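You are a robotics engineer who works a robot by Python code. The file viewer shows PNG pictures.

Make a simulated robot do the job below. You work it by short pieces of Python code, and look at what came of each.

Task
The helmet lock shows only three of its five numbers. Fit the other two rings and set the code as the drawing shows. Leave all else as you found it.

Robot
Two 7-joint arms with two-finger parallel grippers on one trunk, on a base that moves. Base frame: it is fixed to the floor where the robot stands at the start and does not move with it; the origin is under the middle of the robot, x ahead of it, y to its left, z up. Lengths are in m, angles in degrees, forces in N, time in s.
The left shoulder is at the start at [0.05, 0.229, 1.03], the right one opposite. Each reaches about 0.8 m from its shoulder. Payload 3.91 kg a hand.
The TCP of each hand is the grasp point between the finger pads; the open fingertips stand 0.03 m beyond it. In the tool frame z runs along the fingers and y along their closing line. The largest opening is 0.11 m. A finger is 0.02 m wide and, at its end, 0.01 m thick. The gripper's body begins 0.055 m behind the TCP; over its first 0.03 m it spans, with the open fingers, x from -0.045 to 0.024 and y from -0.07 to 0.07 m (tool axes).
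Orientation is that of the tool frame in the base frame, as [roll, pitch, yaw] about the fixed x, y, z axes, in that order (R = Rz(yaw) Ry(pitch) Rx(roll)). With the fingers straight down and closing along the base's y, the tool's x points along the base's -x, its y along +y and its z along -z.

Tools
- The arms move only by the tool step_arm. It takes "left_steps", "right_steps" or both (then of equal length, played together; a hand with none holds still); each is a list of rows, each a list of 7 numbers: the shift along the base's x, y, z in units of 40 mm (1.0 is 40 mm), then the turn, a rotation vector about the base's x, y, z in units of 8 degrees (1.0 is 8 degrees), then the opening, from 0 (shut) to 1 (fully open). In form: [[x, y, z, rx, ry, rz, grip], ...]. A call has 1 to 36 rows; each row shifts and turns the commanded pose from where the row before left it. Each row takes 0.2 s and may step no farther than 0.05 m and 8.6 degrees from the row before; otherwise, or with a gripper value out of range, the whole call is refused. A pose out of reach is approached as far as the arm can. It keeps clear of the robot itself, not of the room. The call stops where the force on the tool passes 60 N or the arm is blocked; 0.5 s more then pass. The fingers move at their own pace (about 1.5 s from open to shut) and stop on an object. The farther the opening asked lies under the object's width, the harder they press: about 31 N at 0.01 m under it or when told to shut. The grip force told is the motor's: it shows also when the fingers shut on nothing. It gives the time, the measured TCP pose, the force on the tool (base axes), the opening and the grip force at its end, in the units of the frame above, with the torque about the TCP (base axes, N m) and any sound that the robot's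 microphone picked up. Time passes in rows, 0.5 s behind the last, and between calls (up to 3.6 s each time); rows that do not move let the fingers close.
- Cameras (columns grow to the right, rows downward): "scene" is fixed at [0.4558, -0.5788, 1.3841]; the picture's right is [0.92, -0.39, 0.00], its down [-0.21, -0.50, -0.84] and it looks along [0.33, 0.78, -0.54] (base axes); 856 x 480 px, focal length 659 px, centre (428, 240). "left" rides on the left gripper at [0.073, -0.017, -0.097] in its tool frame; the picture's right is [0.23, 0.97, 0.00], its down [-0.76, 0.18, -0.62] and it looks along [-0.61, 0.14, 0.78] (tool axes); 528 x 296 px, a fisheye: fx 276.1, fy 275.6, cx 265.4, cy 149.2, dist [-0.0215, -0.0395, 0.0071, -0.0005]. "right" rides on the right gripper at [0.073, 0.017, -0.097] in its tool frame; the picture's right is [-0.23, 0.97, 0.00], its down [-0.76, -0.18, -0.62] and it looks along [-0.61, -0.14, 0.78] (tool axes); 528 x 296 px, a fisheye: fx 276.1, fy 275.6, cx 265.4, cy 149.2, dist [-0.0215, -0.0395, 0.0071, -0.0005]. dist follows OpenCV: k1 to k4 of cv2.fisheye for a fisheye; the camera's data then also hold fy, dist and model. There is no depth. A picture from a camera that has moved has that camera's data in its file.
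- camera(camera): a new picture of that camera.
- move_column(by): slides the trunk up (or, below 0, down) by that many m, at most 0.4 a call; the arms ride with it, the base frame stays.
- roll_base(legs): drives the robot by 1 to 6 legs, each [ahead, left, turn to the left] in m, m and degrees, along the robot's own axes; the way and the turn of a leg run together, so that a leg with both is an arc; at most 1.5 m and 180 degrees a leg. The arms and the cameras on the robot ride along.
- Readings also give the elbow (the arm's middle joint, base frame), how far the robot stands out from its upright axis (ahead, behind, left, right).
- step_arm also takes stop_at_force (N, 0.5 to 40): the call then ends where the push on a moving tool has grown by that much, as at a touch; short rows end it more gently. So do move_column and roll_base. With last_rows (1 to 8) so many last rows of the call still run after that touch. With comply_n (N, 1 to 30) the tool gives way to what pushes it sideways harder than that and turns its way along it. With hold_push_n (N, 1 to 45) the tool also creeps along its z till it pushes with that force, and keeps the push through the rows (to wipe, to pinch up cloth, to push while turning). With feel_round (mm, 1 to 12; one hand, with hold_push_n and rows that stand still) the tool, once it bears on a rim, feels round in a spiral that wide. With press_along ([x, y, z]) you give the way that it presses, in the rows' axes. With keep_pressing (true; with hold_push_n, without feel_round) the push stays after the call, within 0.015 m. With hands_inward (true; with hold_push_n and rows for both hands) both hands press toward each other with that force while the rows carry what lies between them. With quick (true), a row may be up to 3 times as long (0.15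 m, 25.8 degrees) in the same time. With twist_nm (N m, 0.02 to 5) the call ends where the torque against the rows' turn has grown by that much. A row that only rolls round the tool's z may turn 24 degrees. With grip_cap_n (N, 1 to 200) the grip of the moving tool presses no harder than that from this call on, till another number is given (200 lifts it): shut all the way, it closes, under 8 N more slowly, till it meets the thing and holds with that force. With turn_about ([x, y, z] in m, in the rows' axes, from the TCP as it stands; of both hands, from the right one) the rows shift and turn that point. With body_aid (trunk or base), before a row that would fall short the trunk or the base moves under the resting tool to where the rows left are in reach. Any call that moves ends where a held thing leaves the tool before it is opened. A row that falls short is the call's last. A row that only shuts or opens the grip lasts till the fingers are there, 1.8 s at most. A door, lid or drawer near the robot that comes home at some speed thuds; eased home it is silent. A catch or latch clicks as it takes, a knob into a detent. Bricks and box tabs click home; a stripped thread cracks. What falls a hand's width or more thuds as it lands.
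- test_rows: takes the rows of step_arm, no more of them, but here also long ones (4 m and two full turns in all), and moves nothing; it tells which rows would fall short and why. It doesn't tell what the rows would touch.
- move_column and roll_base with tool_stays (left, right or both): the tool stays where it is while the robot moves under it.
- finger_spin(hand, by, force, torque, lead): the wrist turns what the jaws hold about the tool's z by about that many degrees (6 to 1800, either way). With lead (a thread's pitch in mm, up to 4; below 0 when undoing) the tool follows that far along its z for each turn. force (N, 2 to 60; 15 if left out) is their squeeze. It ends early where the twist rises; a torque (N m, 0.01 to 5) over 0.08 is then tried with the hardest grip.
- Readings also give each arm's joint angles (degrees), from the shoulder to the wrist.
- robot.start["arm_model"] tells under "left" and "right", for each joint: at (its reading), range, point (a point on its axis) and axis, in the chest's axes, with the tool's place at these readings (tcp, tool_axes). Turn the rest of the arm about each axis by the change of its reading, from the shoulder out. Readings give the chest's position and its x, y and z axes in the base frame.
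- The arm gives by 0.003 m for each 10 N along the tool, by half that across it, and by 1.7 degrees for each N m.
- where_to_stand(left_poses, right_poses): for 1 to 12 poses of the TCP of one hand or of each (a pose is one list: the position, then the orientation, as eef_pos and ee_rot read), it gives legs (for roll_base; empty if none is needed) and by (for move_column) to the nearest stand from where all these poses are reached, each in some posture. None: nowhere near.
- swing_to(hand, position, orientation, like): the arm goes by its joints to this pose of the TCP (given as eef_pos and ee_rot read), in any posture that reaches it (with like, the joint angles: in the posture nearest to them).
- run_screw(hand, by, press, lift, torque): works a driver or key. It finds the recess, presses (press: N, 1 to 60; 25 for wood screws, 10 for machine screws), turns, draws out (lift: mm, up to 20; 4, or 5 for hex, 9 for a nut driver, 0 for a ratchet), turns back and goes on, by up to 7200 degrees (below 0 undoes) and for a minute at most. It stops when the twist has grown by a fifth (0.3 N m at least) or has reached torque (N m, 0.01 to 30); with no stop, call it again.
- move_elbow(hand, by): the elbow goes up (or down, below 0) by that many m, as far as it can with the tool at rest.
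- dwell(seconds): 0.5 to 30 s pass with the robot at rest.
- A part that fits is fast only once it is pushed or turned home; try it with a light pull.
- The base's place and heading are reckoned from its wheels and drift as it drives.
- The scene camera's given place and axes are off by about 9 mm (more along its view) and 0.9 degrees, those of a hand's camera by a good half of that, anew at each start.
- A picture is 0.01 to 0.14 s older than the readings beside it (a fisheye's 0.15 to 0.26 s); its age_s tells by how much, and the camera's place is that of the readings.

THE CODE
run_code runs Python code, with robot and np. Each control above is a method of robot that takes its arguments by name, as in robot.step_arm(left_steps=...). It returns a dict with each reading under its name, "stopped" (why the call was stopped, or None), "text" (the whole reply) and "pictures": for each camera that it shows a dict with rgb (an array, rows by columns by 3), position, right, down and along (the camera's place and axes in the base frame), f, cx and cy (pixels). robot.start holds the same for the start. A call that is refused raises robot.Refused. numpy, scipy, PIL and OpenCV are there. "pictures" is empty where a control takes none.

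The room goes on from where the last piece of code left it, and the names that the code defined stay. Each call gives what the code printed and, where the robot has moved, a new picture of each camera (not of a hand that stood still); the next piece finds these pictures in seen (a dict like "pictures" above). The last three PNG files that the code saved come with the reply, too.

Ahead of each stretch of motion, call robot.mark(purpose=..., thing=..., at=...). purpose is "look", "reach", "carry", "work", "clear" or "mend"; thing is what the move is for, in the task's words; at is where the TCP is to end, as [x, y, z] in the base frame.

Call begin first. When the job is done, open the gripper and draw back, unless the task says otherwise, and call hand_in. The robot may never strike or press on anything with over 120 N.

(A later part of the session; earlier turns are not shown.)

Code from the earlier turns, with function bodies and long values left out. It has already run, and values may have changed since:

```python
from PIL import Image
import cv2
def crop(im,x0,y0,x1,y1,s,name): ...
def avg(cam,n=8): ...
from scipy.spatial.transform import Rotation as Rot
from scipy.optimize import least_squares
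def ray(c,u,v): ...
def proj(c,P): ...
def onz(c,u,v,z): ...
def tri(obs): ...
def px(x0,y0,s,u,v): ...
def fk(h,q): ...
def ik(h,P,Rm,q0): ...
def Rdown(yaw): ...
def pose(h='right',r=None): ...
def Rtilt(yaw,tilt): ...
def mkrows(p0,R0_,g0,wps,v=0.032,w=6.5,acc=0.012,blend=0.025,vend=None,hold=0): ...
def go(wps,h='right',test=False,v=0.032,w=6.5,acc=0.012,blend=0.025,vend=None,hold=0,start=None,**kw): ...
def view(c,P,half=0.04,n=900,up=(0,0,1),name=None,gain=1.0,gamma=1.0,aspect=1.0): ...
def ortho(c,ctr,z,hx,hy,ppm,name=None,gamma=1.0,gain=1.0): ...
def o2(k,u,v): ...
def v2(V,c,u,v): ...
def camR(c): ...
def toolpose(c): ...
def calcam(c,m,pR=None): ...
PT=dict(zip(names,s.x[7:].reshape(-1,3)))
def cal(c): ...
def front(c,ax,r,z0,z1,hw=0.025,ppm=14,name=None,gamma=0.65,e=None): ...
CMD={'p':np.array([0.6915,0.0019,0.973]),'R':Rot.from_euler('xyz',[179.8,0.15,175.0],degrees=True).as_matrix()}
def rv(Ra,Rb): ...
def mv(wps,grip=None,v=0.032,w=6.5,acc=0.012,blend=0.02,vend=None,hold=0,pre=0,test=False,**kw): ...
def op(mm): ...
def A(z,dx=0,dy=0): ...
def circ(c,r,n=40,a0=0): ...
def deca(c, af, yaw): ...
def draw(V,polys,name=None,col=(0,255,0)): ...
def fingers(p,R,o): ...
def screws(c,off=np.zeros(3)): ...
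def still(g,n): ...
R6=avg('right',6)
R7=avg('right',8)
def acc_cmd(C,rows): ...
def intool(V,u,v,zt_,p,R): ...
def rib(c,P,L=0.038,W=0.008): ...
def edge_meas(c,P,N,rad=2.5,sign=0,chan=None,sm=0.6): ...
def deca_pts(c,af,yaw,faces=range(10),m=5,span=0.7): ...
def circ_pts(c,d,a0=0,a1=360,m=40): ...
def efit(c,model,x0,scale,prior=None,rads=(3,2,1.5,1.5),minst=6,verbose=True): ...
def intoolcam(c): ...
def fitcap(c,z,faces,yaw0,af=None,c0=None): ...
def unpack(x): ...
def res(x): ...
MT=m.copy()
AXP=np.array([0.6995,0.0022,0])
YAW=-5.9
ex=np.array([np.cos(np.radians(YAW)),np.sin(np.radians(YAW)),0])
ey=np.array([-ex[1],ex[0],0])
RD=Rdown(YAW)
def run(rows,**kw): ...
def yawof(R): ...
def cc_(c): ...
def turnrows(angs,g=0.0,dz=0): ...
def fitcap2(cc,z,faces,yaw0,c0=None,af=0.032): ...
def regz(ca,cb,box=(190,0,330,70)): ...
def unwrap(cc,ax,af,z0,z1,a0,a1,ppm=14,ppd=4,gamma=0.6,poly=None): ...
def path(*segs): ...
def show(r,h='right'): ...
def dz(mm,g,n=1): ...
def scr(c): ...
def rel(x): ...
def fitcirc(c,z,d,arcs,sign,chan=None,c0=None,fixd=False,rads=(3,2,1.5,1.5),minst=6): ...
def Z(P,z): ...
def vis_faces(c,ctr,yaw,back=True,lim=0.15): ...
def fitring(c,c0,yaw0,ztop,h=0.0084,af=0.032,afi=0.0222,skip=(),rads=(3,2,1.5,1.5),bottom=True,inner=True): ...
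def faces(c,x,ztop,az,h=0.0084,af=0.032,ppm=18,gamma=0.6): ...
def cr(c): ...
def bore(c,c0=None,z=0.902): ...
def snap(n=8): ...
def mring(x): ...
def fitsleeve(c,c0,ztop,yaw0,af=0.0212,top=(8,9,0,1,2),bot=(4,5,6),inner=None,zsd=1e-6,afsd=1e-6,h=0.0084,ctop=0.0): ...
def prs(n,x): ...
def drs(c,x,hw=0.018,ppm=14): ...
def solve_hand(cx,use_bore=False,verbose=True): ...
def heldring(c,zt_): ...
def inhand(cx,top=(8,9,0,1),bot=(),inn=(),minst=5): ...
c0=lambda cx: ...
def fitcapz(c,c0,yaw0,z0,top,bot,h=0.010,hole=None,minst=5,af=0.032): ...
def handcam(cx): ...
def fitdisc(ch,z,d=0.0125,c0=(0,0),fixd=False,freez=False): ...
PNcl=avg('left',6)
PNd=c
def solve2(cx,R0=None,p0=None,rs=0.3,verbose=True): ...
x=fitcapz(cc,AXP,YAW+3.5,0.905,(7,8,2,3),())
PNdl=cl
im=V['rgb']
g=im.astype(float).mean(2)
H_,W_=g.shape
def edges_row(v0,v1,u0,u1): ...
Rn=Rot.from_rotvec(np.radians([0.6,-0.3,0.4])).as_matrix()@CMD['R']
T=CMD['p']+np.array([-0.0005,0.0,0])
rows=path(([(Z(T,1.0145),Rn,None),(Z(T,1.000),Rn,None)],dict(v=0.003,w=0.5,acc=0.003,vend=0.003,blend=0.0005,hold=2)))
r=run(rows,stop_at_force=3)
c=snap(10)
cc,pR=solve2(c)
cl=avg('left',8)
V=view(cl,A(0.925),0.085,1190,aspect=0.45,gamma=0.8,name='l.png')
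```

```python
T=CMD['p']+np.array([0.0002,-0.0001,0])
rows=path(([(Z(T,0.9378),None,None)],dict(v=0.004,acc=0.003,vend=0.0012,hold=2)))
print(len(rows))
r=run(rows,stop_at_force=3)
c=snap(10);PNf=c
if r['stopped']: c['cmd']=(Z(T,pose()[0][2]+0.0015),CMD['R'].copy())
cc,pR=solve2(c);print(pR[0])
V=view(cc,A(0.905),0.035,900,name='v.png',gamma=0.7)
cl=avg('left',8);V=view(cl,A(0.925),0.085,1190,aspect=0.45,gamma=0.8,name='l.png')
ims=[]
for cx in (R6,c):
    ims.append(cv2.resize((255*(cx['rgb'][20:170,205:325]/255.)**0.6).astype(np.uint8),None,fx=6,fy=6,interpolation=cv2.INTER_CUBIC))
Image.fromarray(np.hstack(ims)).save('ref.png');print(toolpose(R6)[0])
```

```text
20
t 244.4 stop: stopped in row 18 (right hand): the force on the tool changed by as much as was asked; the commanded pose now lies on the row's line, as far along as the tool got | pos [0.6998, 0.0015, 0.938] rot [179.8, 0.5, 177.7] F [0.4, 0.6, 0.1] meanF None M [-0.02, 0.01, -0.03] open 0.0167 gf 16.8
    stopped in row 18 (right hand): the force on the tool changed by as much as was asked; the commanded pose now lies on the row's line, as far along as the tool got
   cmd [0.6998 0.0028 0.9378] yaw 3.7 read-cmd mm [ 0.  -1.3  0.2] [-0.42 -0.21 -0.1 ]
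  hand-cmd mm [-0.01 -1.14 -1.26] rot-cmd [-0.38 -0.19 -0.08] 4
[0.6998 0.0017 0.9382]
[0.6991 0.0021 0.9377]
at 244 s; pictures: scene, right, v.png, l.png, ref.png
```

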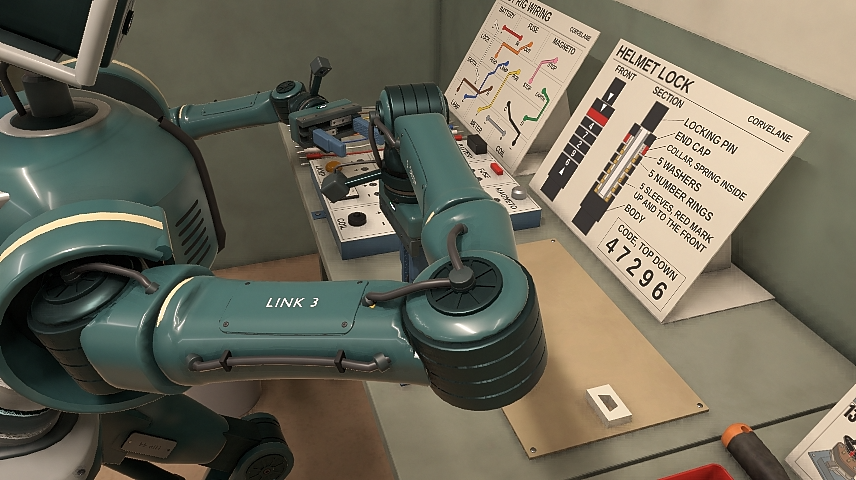

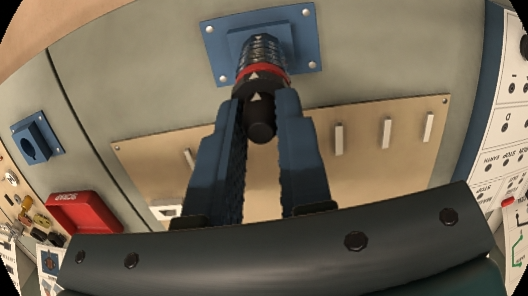

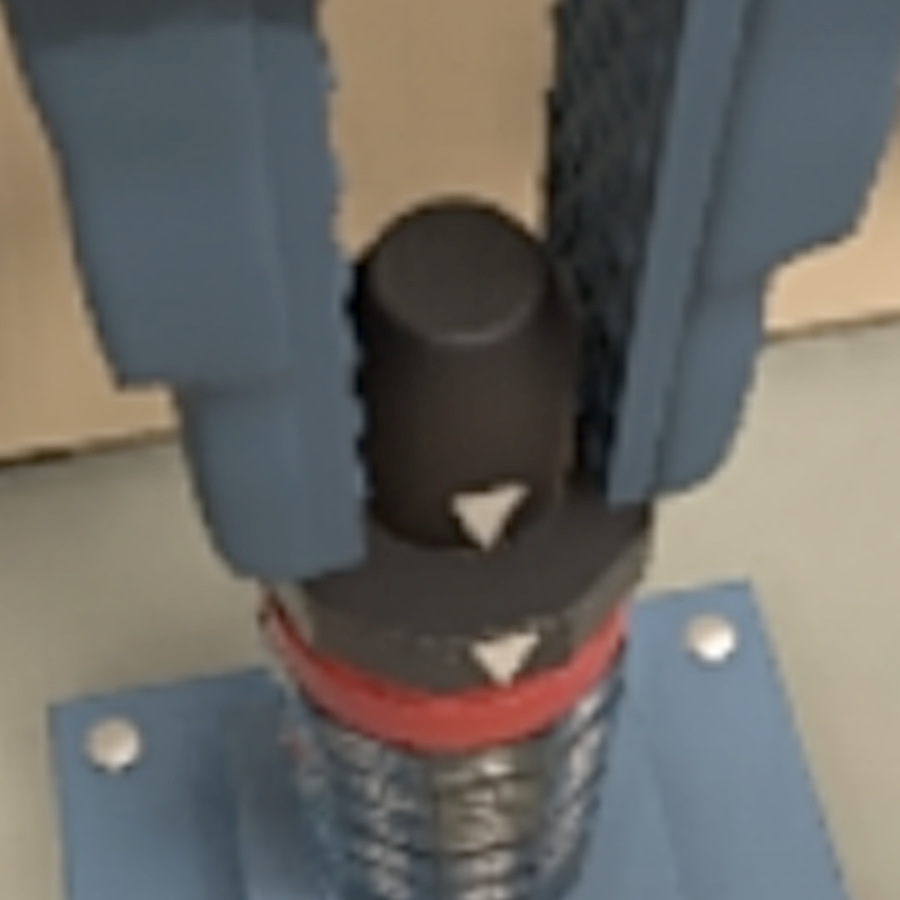

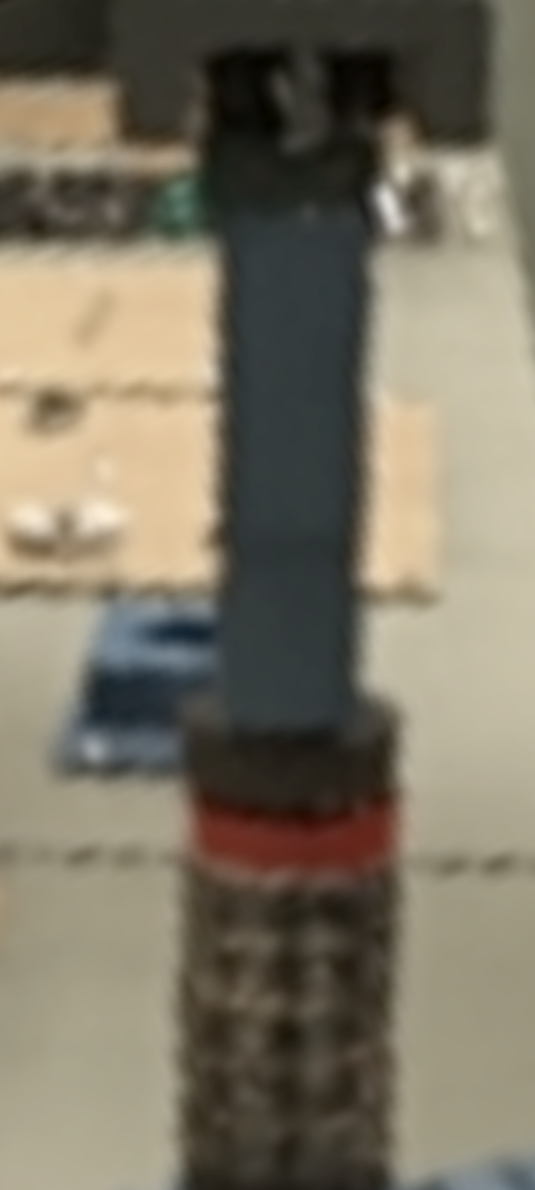

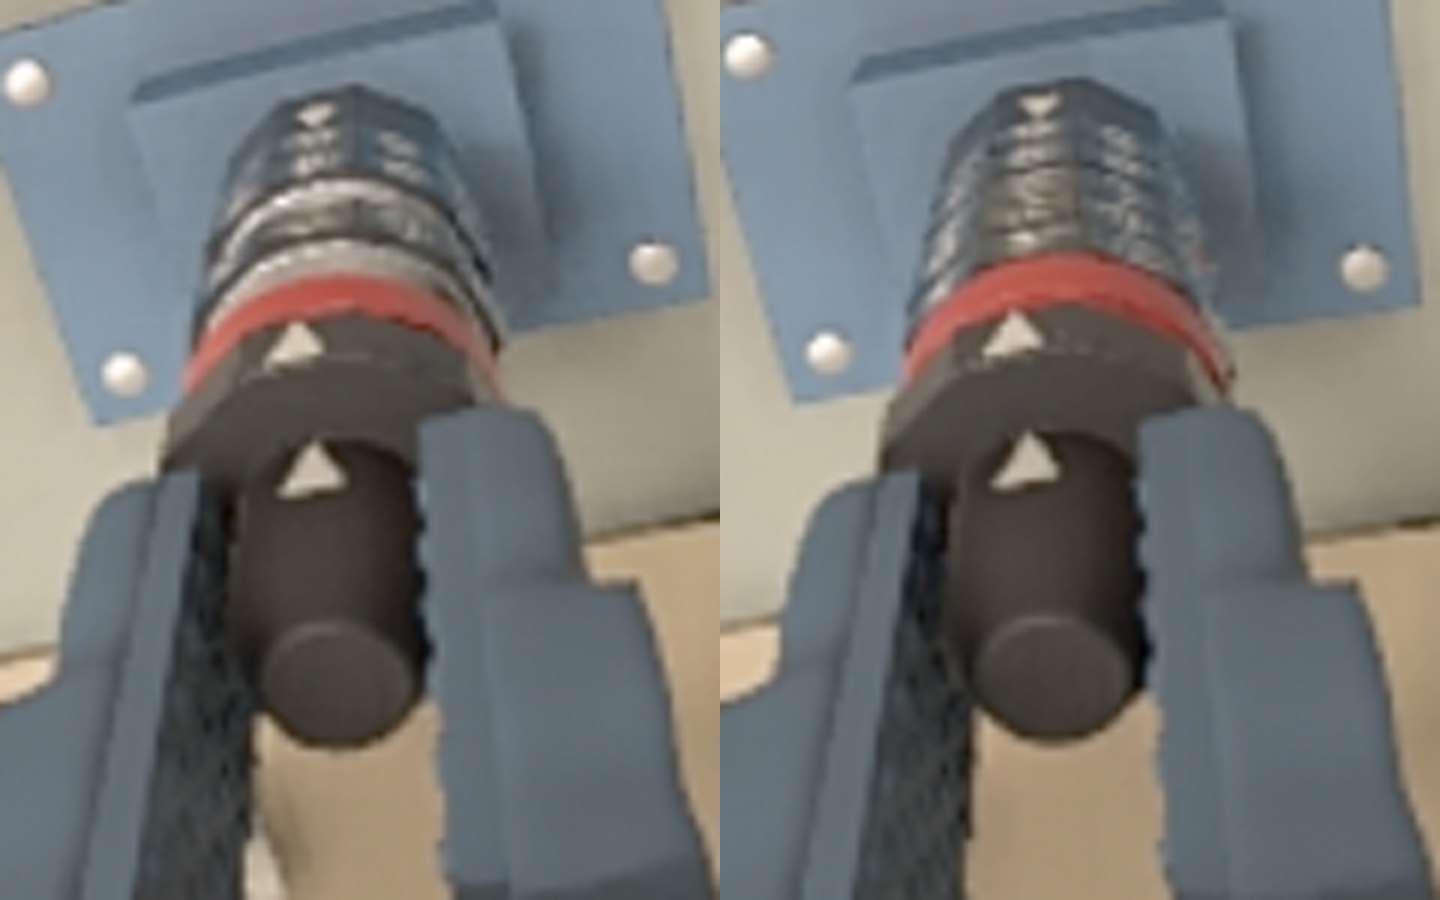

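```python
CMD['p']=Z(CMD['p'],0.9395)
robot.mark(purpose='clear',thing='locking pin',at=[0.645,-0.02,1.0])
r=run(still(op(50),3))
c=snap(16);FNa=c;cc,pR=solve2(c)
rowsI=[]
for k in range(5):
    rowsI.append(faces(cc,AXP,0.8838-0.0096*k,[YAW+180+3.5+a for a in (-72,-36,0,36)],ppm=16,gamma=0.8))
Image.fromarray(np.vstack(rowsI)).save('f.png')
V=view(cc,A(0.885),0.04,900,name='v.png',gamma=0.7)
for tilt,dx,z in ((0,-0.06,0.99),(15,-0.06,0.96),(25,-0.05,0.95),(30,-0.04,0.96)):
    Rt=Rot.from_rotvec(-np.radians(tilt)*ey).as_matrix()@Rdown(YAW+14)
    rows=path(([(Z(CMD['p'],0.95),None,None),(A(z,dx),Rt,None)],dict(v=0.025)))
    print(tilt,Rt[:,2].round(2),robot.test_rows(right_steps=rows)['text'])
```

```text
t 245.5 stop: None | pos [0.6998, 0.0015, 0.938] rot [179.8, 0.5, 177.7] F [0.1, 0.2, 0.0] meanF [0.13, 0.0, 0.03] M [0.02, -0.01, -0.01] open 0.0502 gf 0.0
   cmd [0.6998 0.0028 0.9395] yaw 3.7 read-cmd mm [ 0.  -1.3 -1.5] [-0.42 -0.21 -0.1 ]
  hand-cmd mm [ 0.07 -1.15 -1.37] rot-cmd [-0.37 -0.18 -0.08] 4
0 [-0.  0. -1.] every row is in reach
15 [ 0.26 -0.03 -0.97] every row is in reach
25 [ 0.42 -0.04 -0.91] every row is in reach
30 [ 0.5  -0.05 -0.87] every row is in reach
at 246 s; pictures: scene, right, f.png, v.png
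```

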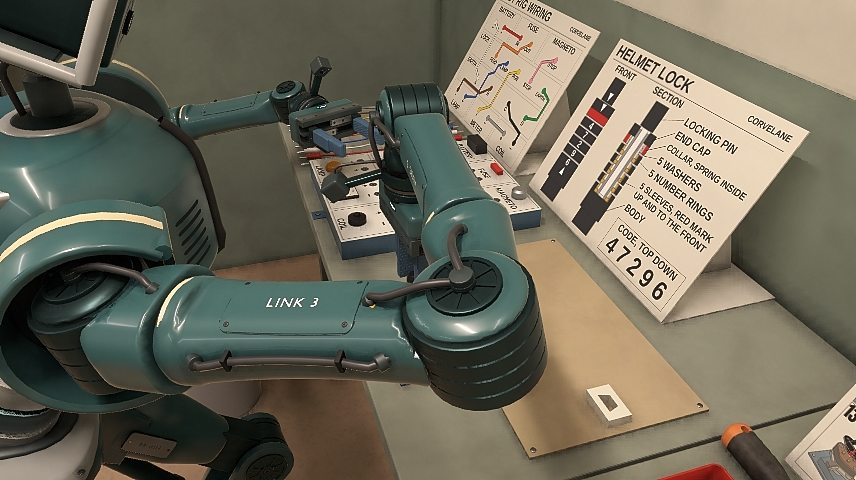

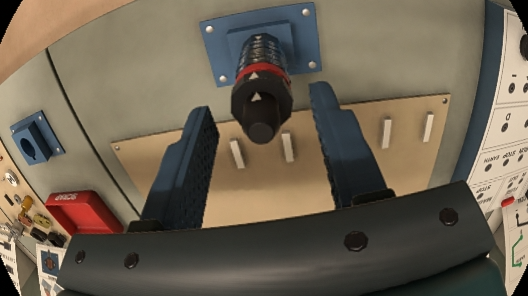

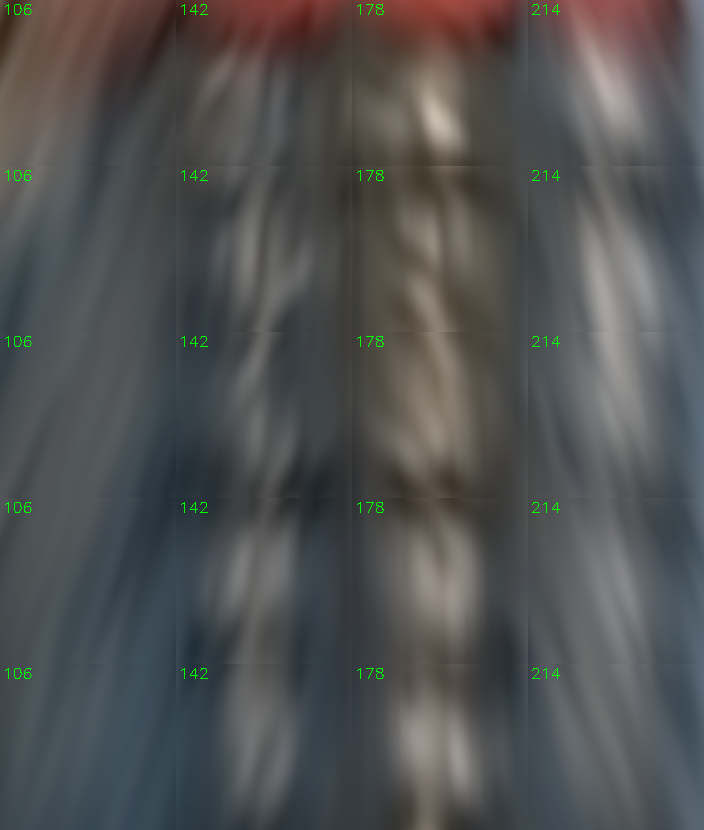

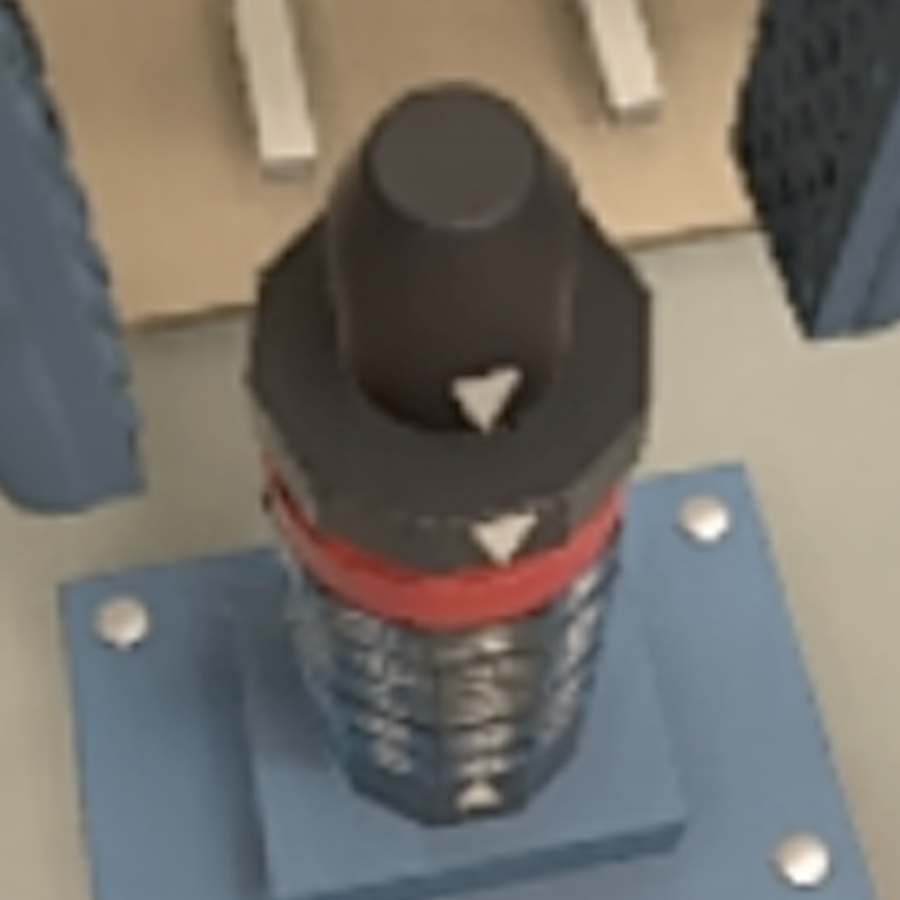

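```python
camt=np.array([0.073,0.017,-0.097]);res=[]
for tilt in (10,20,30):
  for yaw in (14,30):
    for dx,z in ((-0.075,0.90),(-0.09,0.89),(-0.09,0.92)):
        u=np.array([np.cos(np.radians(YAW+yaw)),np.sin(np.radians(YAW+yaw)),0]);w_=np.array([-u[1],u[0],0])
        Rt=Rot.from_rotvec(-np.radians(tilt)*w_).as_matrix()@Rdown(YAW+yaw)
        P=Z(AXP,z)+dx*u
        rows=path(([(Z(CMD['p'],0.945)-0.03*u,None,None),(P,Rt,None)],dict(v=0.025)))
        t=robot.test_rows(right_steps=rows)['text']
        cp=P+Rt@camt;F=A(0.86,-0.016);d=cp-F;D=np.linalg.norm(d)
        print(tilt,yaw,dx,z,'cam',cp.round(3),'px tall',round(6.5e-3*276/D*np.linalg.norm(d[:2])/D,1),'px wide',round(4e-3*276/D*abs(d[:2]@ex[:2])/np.linalg.norm(d[:2]),1),t[:110])
```

```text
10 14 -0.075 0.9 cam [ 0.535 -0.004  0.983] px tall 7.2 px wide 5.7 every row is in reach
10 14 -0.09 0.89 cam [ 0.52  -0.006  0.973] px tall 7.4 px wide 5.5 right hand would fall short: row 6, 7 (row 6: joint 4 at its end (1 is at the shoulder); short by 0.007 m and 
10 14 -0.09 0.92 cam [ 0.52  -0.006  1.003] px tall 6.2 px wide 5.0 right hand would fall short: row 6 (row 6: joint 4 at its end (1 is at the shoulder); short by 0.006 m and 1.0
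10 30 -0.075 0.9 cam [ 0.543 -0.049  0.983] px tall 7.2 px wide 5.1 every row is in reach
10 30 -0.09 0.89 cam [ 0.529 -0.055  0.973] px tall 7.4 px wide 4.9 right hand would fall short: row 6, 7 (row 6: joint 4 at its end (1 is at the shoulder); short by 0.009 m and 
10 30 -0.09 0.92 cam [ 0.529 -0.055  1.003] px tall 6.2 px wide 4.5 right hand would fall short: row 7 (row 7: joint 4 at its end (1 is at the shoulder); short by 0.005 m and 2.0
20 14 -0.075 0.9 cam [ 0.522 -0.006  0.966] px tall 7.8 px wide 5.6 right hand would fall short: row 6, 7 (row 6: joint 4 at its end (1 is at the shoulder); short by 0.013 m and 
20 14 -0.09 0.89 cam [ 0.507 -0.008  0.956] px tall 7.8 px wide 5.4 right hand would fall short: row 5, 6, 7 (row 5: joint 4 at its end (1 is at the shoulder); short by 0.007 m a
20 14 -0.09 0.92 cam [ 0.507 -0.008  0.986] px tall 6.7 px wide 5.0 right hand would fall short: row 5, 6, 7 (row 5: joint 4 at its end (1 is at the shoulder); short by 0.003 m a
20 30 -0.075 0.9 cam [ 0.531 -0.054  0.966] px tall 7.7 px wide 5.1 right hand would fall short: row 6, 7, 8 (row 6: joint 4 at its end (1 is at the shoulder); short by 0.006 m a
20 30 -0.09 0.89 cam [ 0.518 -0.061  0.956] px tall 7.8 px wide 4.9 right hand would fall short: row 6, 7, 8 (row 6: joint 4 at its end (1 is at the shoulder); short by 0.014 m a
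20 30 -0.09 0.92 cam [ 0.518 -0.061  0.986] px tall 6.7 px wide 4.5 right hand would fall short: row 6, 7, 8 (row 6: joint 4 at its end (1 is at the shoulder); short by 0.008 m a
30 14 -0.075 0.9 cam [ 0.512 -0.007  0.948] px tall 8.3 px wide 5.6 right hand would fall short: row 6, 7, 8 (row 6: joint 4 at its end (1 is at the shoulder); short by 0.012 m a
30 14 -0.09 0.89 cam [ 0.497 -0.009  0.938] px tall 8.2 px wide 5.4 right hand would fall short: row 5, 6, 7, 8 (row 5: joint 4 at its end (1 is at the shoulder); short by 0.007 
30 14 -0.09 0.92 cam [ 0.497 -0.009  0.968] px tall 7.2 px wide 5.0 right hand would fall short: row 5, 6, 7, 8 (row 5: joint 4 at its end (1 is at the shoulder); short by 0.003 
30 30 -0.075 0.9 cam [ 0.522 -0.059  0.948] px tall 8.3 px wide 5.1 right hand would fall short: row 6, 7, 8, 9 (row 6: joint 4 at its end (1 is at the shoulder); short by 0.007 
30 30 -0.09 0.89 cam [ 0.508 -0.065  0.938] px tall 8.2 px wide 4.8 right hand would fall short: row 6, 7, 8, 9 (row 6: joint 4 at its end (1 is at the shoulder); short by 0.014 
30 30 -0.09 0.92 cam [ 0.508 -0.065  0.968] px tall 7.2 px wide 4.5 right hand would fall short: row 6, 7, 8, 9 (row 6: joint 4 at its end (1 is at the shoulder); short by 0.009
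at 246 s; pictures: scene
```

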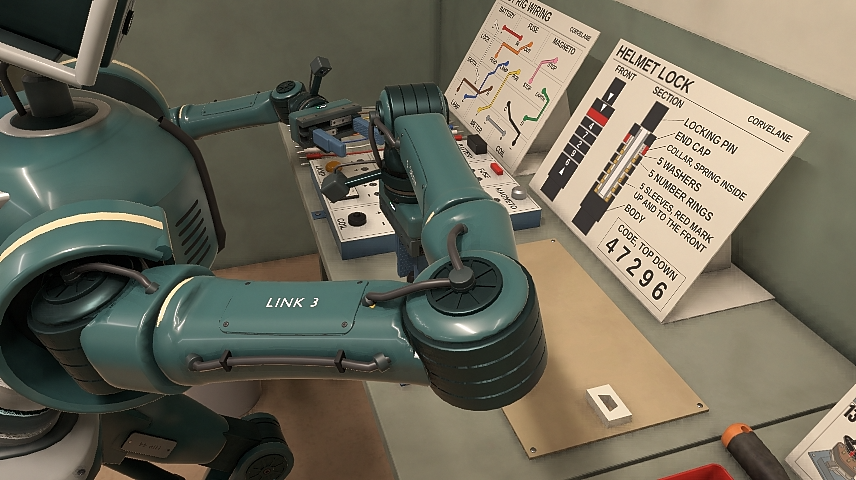

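```python
tilt,yaw,dx,z=10,14,-0.072,0.902
u=np.array([np.cos(np.radians(YAW+yaw)),np.sin(np.radians(YAW+yaw)),0]);w_=np.array([-u[1],u[0],0])
Rt=Rot.from_rotvec(-np.radians(tilt)*w_).as_matrix()@Rdown(YAW+yaw)
P=Z(AXP,z)+dx*u
rows=path(([(Z(CMD['p'],0.946)-0.05*u,None,op(60)),(P,Rt,None)],dict(v=0.022,acc=0.008,blend=0.02,hold=2)))
C={'p':CMD['p'].copy(),'R':CMD['R'].copy()}
for q in rows: acc_cmd(C,[q]);print(rel(C['p']).round(1),C['p'][2].round(4))
t=robot.test_rows(right_steps=rows)['text'];print(t)
if t.startswith('every'):
    robot.mark(purpose='look',thing='code on the helmet lock',at=[float(a) for a in P])
    r=run(rows)
    c=snap(16);FNb=c;cc,pR=solve2(c)
    V=view(cc,A(0.875),0.06,1100,aspect=0.6,name='v.png',gamma=0.8)
    rowsI=[faces(cc,AXP,0.8838-0.0096*k,[YAW+180+3.5+a for a in (-36,0,36)],ppm=16,gamma=0.8) for k in range(5)]
    Image.fromarray(np.vstack(rowsI)).save('f.png')
```

```text
[-4.7 -0.6] 0.9402
[-16.7  -3.6] 0.9418
[-35.8  -8.3] 0.9437
[-52.8 -12.7] 0.9349
[-62.2 -15.3] 0.9177
[-67.6 -16.8] 0.9066
[-69.9 -17.4] 0.902
[-69.9 -17.4] 0.902
[-69.9 -17.4] 0.902
every row is in reach
t 247.5 stop: None | pos [0.629, -0.0087, 0.9006] rot [-179.7, 10.1, -172.0] F [1.1, 0.2, -0.4] meanF [-0.31, 0.28, -0.14] M [-0.02, 0.07, 0.01] open 0.0598 gf 0.1
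   cmd [ 0.6282 -0.0079  0.902 ] yaw 14.0 read-cmd mm [ 0.8 -0.8 -1.4] [-0.28 -0.14 -0.15]
  hand-cmd mm [ 0.31 -0.37 -1.18] rot-cmd [-0.13 -0.27 -0.13] 2
at 248 s; pictures: scene, right, v.png, f.png
```

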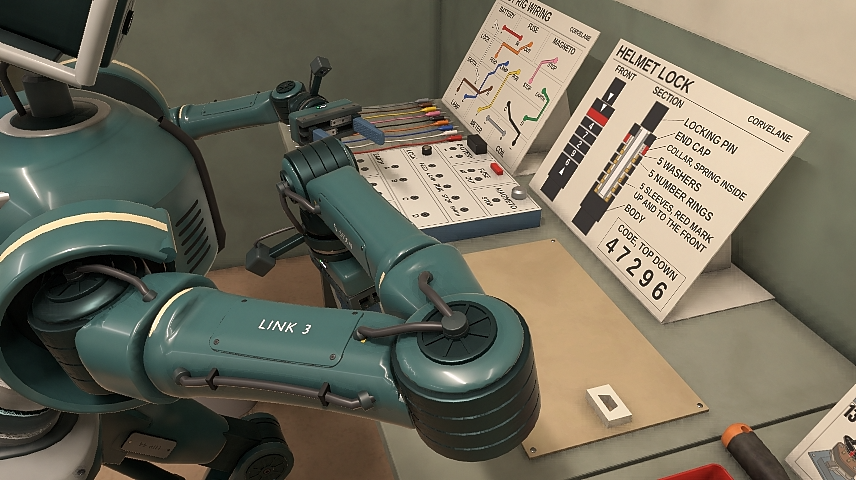

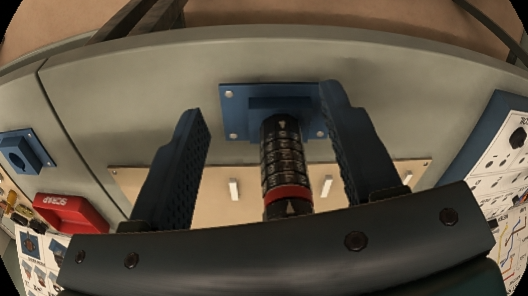

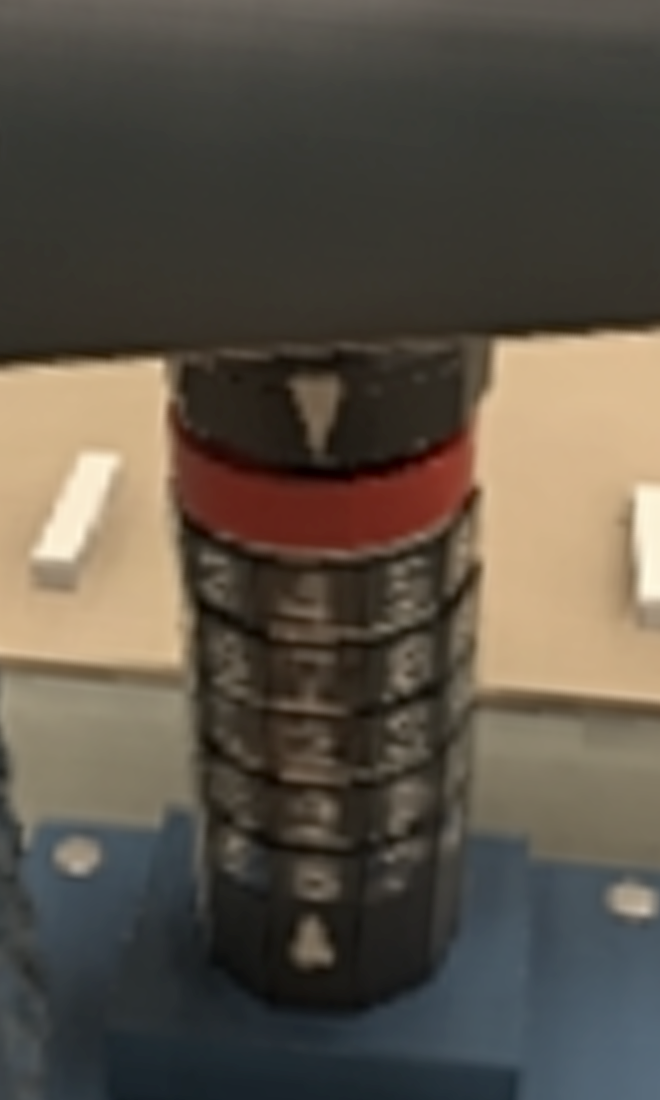

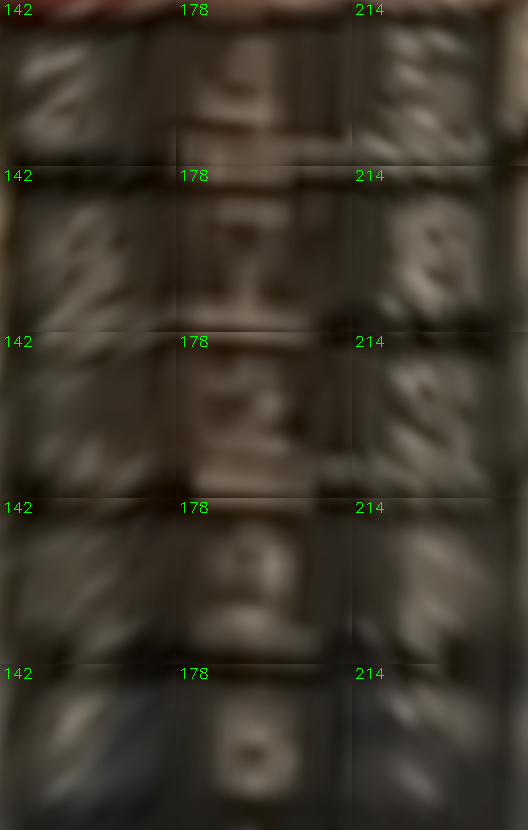

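```python
P=CMD['p']+np.array([0.005,-0.04,0.12])
rows=path(([(CMD['p']+np.array([0,-0.005,0.06]),None,None),(P,Rdown(YAW+14),op(70))],dict(v=0.03,acc=0.012,blend=0.03,hold=1)))
t=robot.test_rows(right_steps=rows)['text'];print(t)
if t.startswith('every'):
    robot.mark(purpose='clear',thing='helmet lock',at=[float(a) for a in P])
    r=run(rows)
    cl=avg('left',8);V=view(cl,A(0.875),0.085,1000,aspect=0.6,gamma=0.8,name='l.png')
    c=snap(8);Image.fromarray(c['rgb']).resize((1584,888),Image.LANCZOS).save('r.png')
    cs=avg('scene',4);s0=robot.start['pictures']['scene']['rgb']
    Image.fromarray(np.vstack([s0,cs['rgb']])).resize((1284,1440),Image.LANCZOS).save('s.png')
```

```text
every row is in reach
t 249.4 stop: None | pos [0.6326, -0.0481, 1.0195] rot [-179.4, 0.3, -172.0] F [0.2, -0.4, 0.3] meanF None M [-0.02, -0.01, -0.03] open 0.069 gf 0.1
   cmd [ 0.6332 -0.0479  1.022 ] yaw 14.0 read-cmd mm [-0.6 -0.2 -2.5] [-0.55 -0.38 -0.1 ]
at 249 s; pictures: scene, right, l.png, r.png, s.png
```

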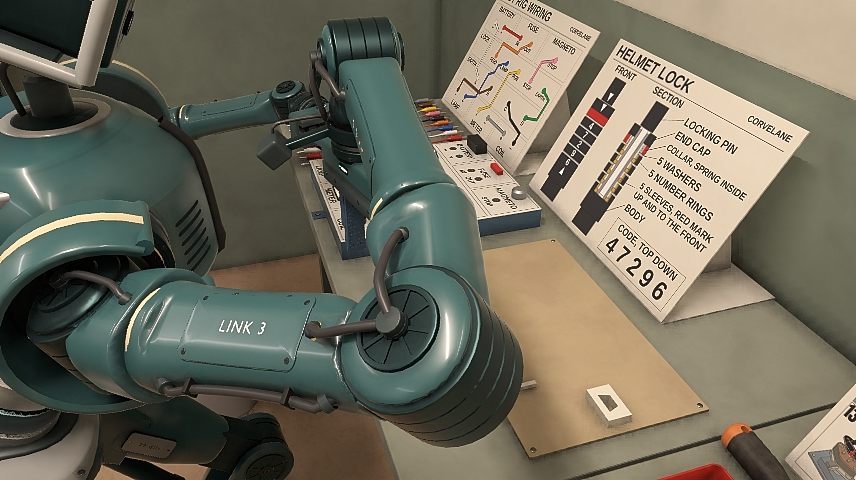

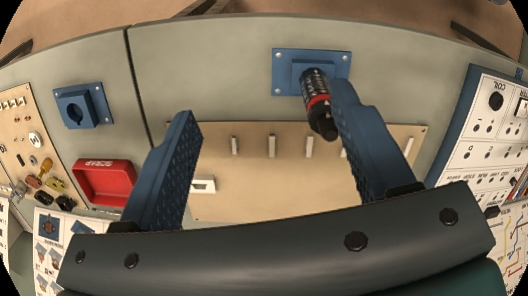

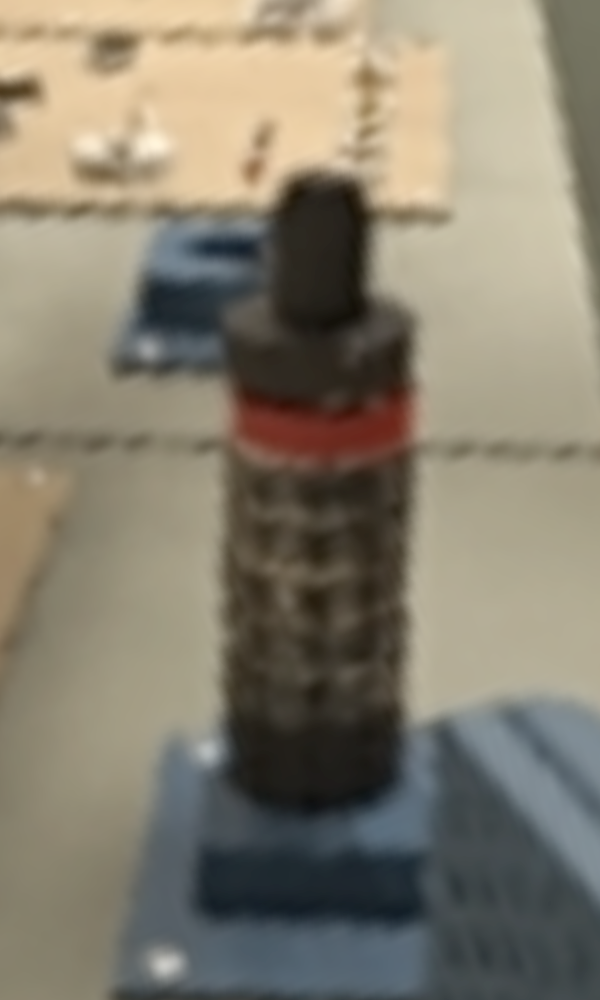

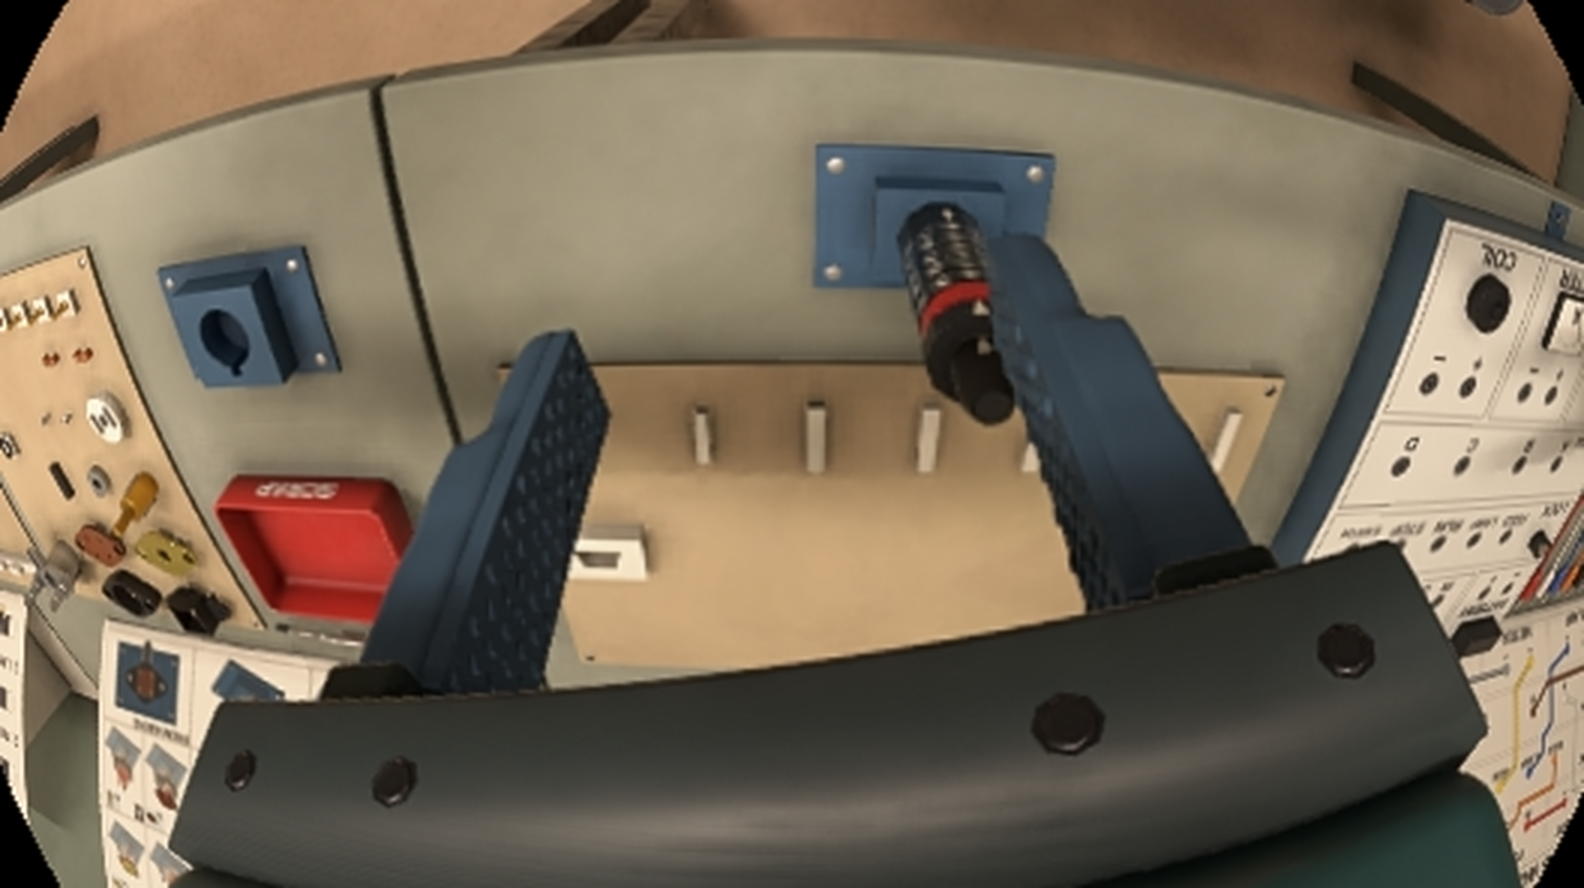

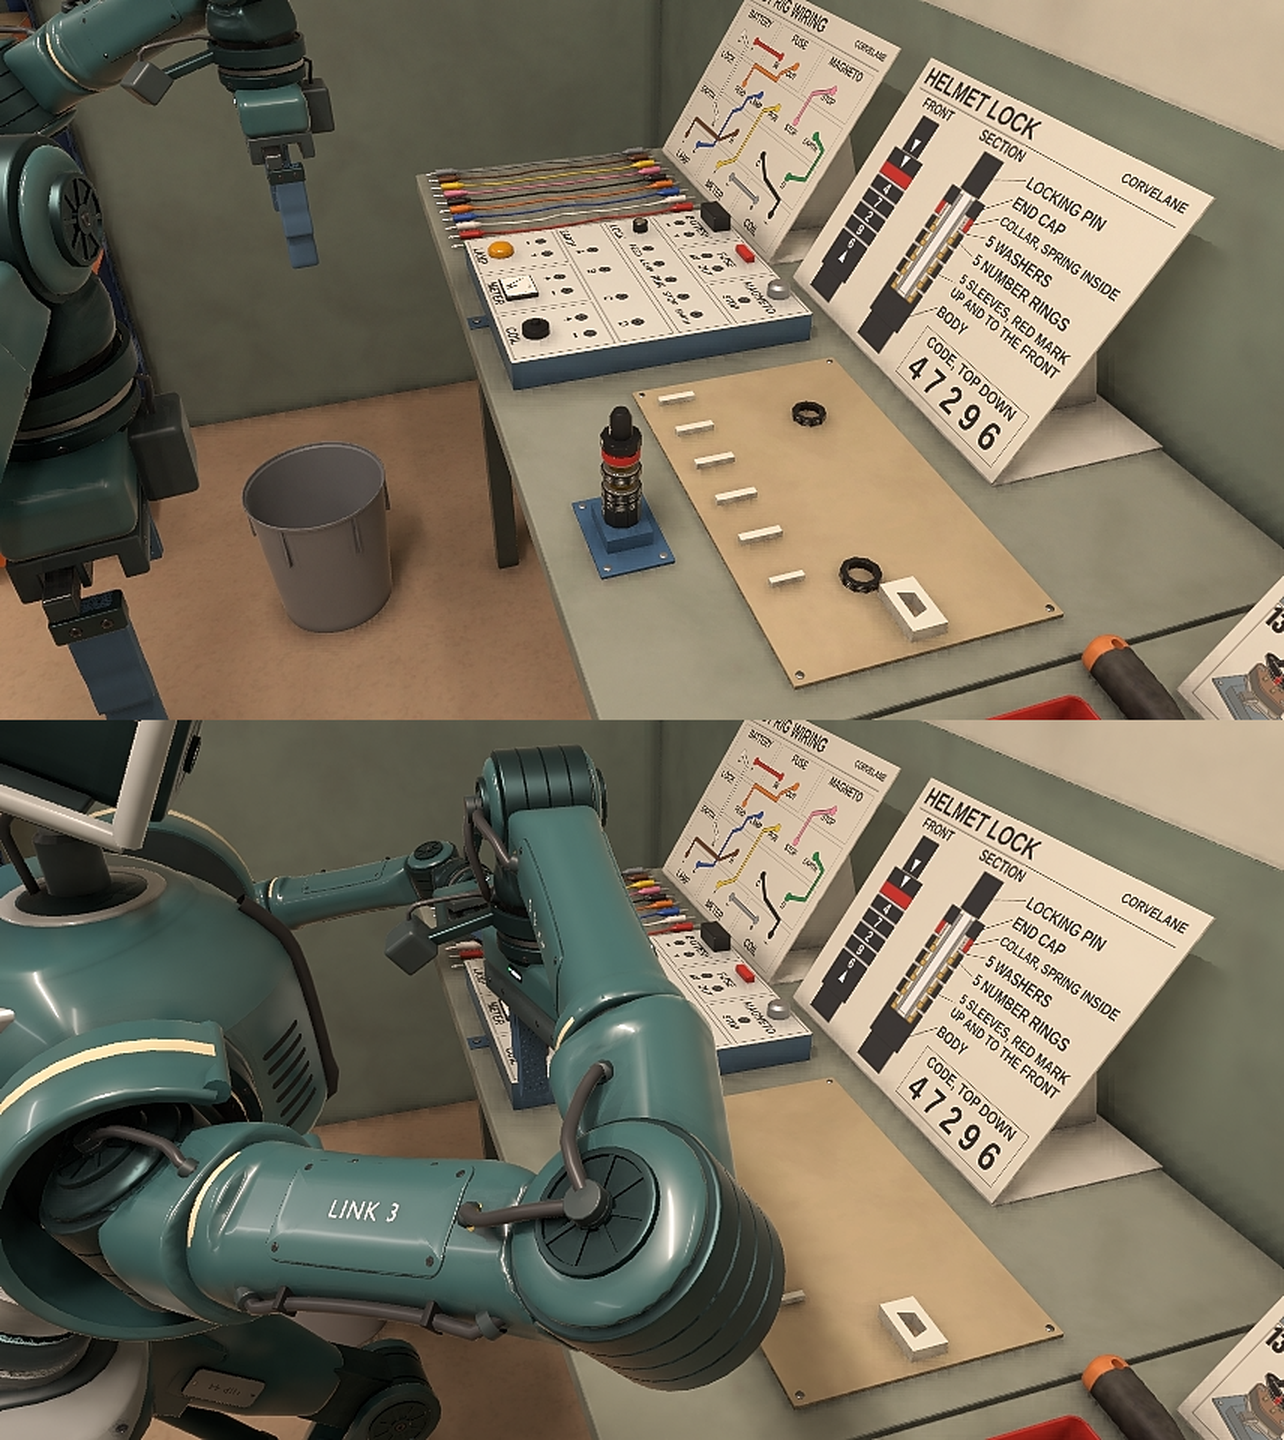

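Request:
hand_in()

```text
Handed in.
```

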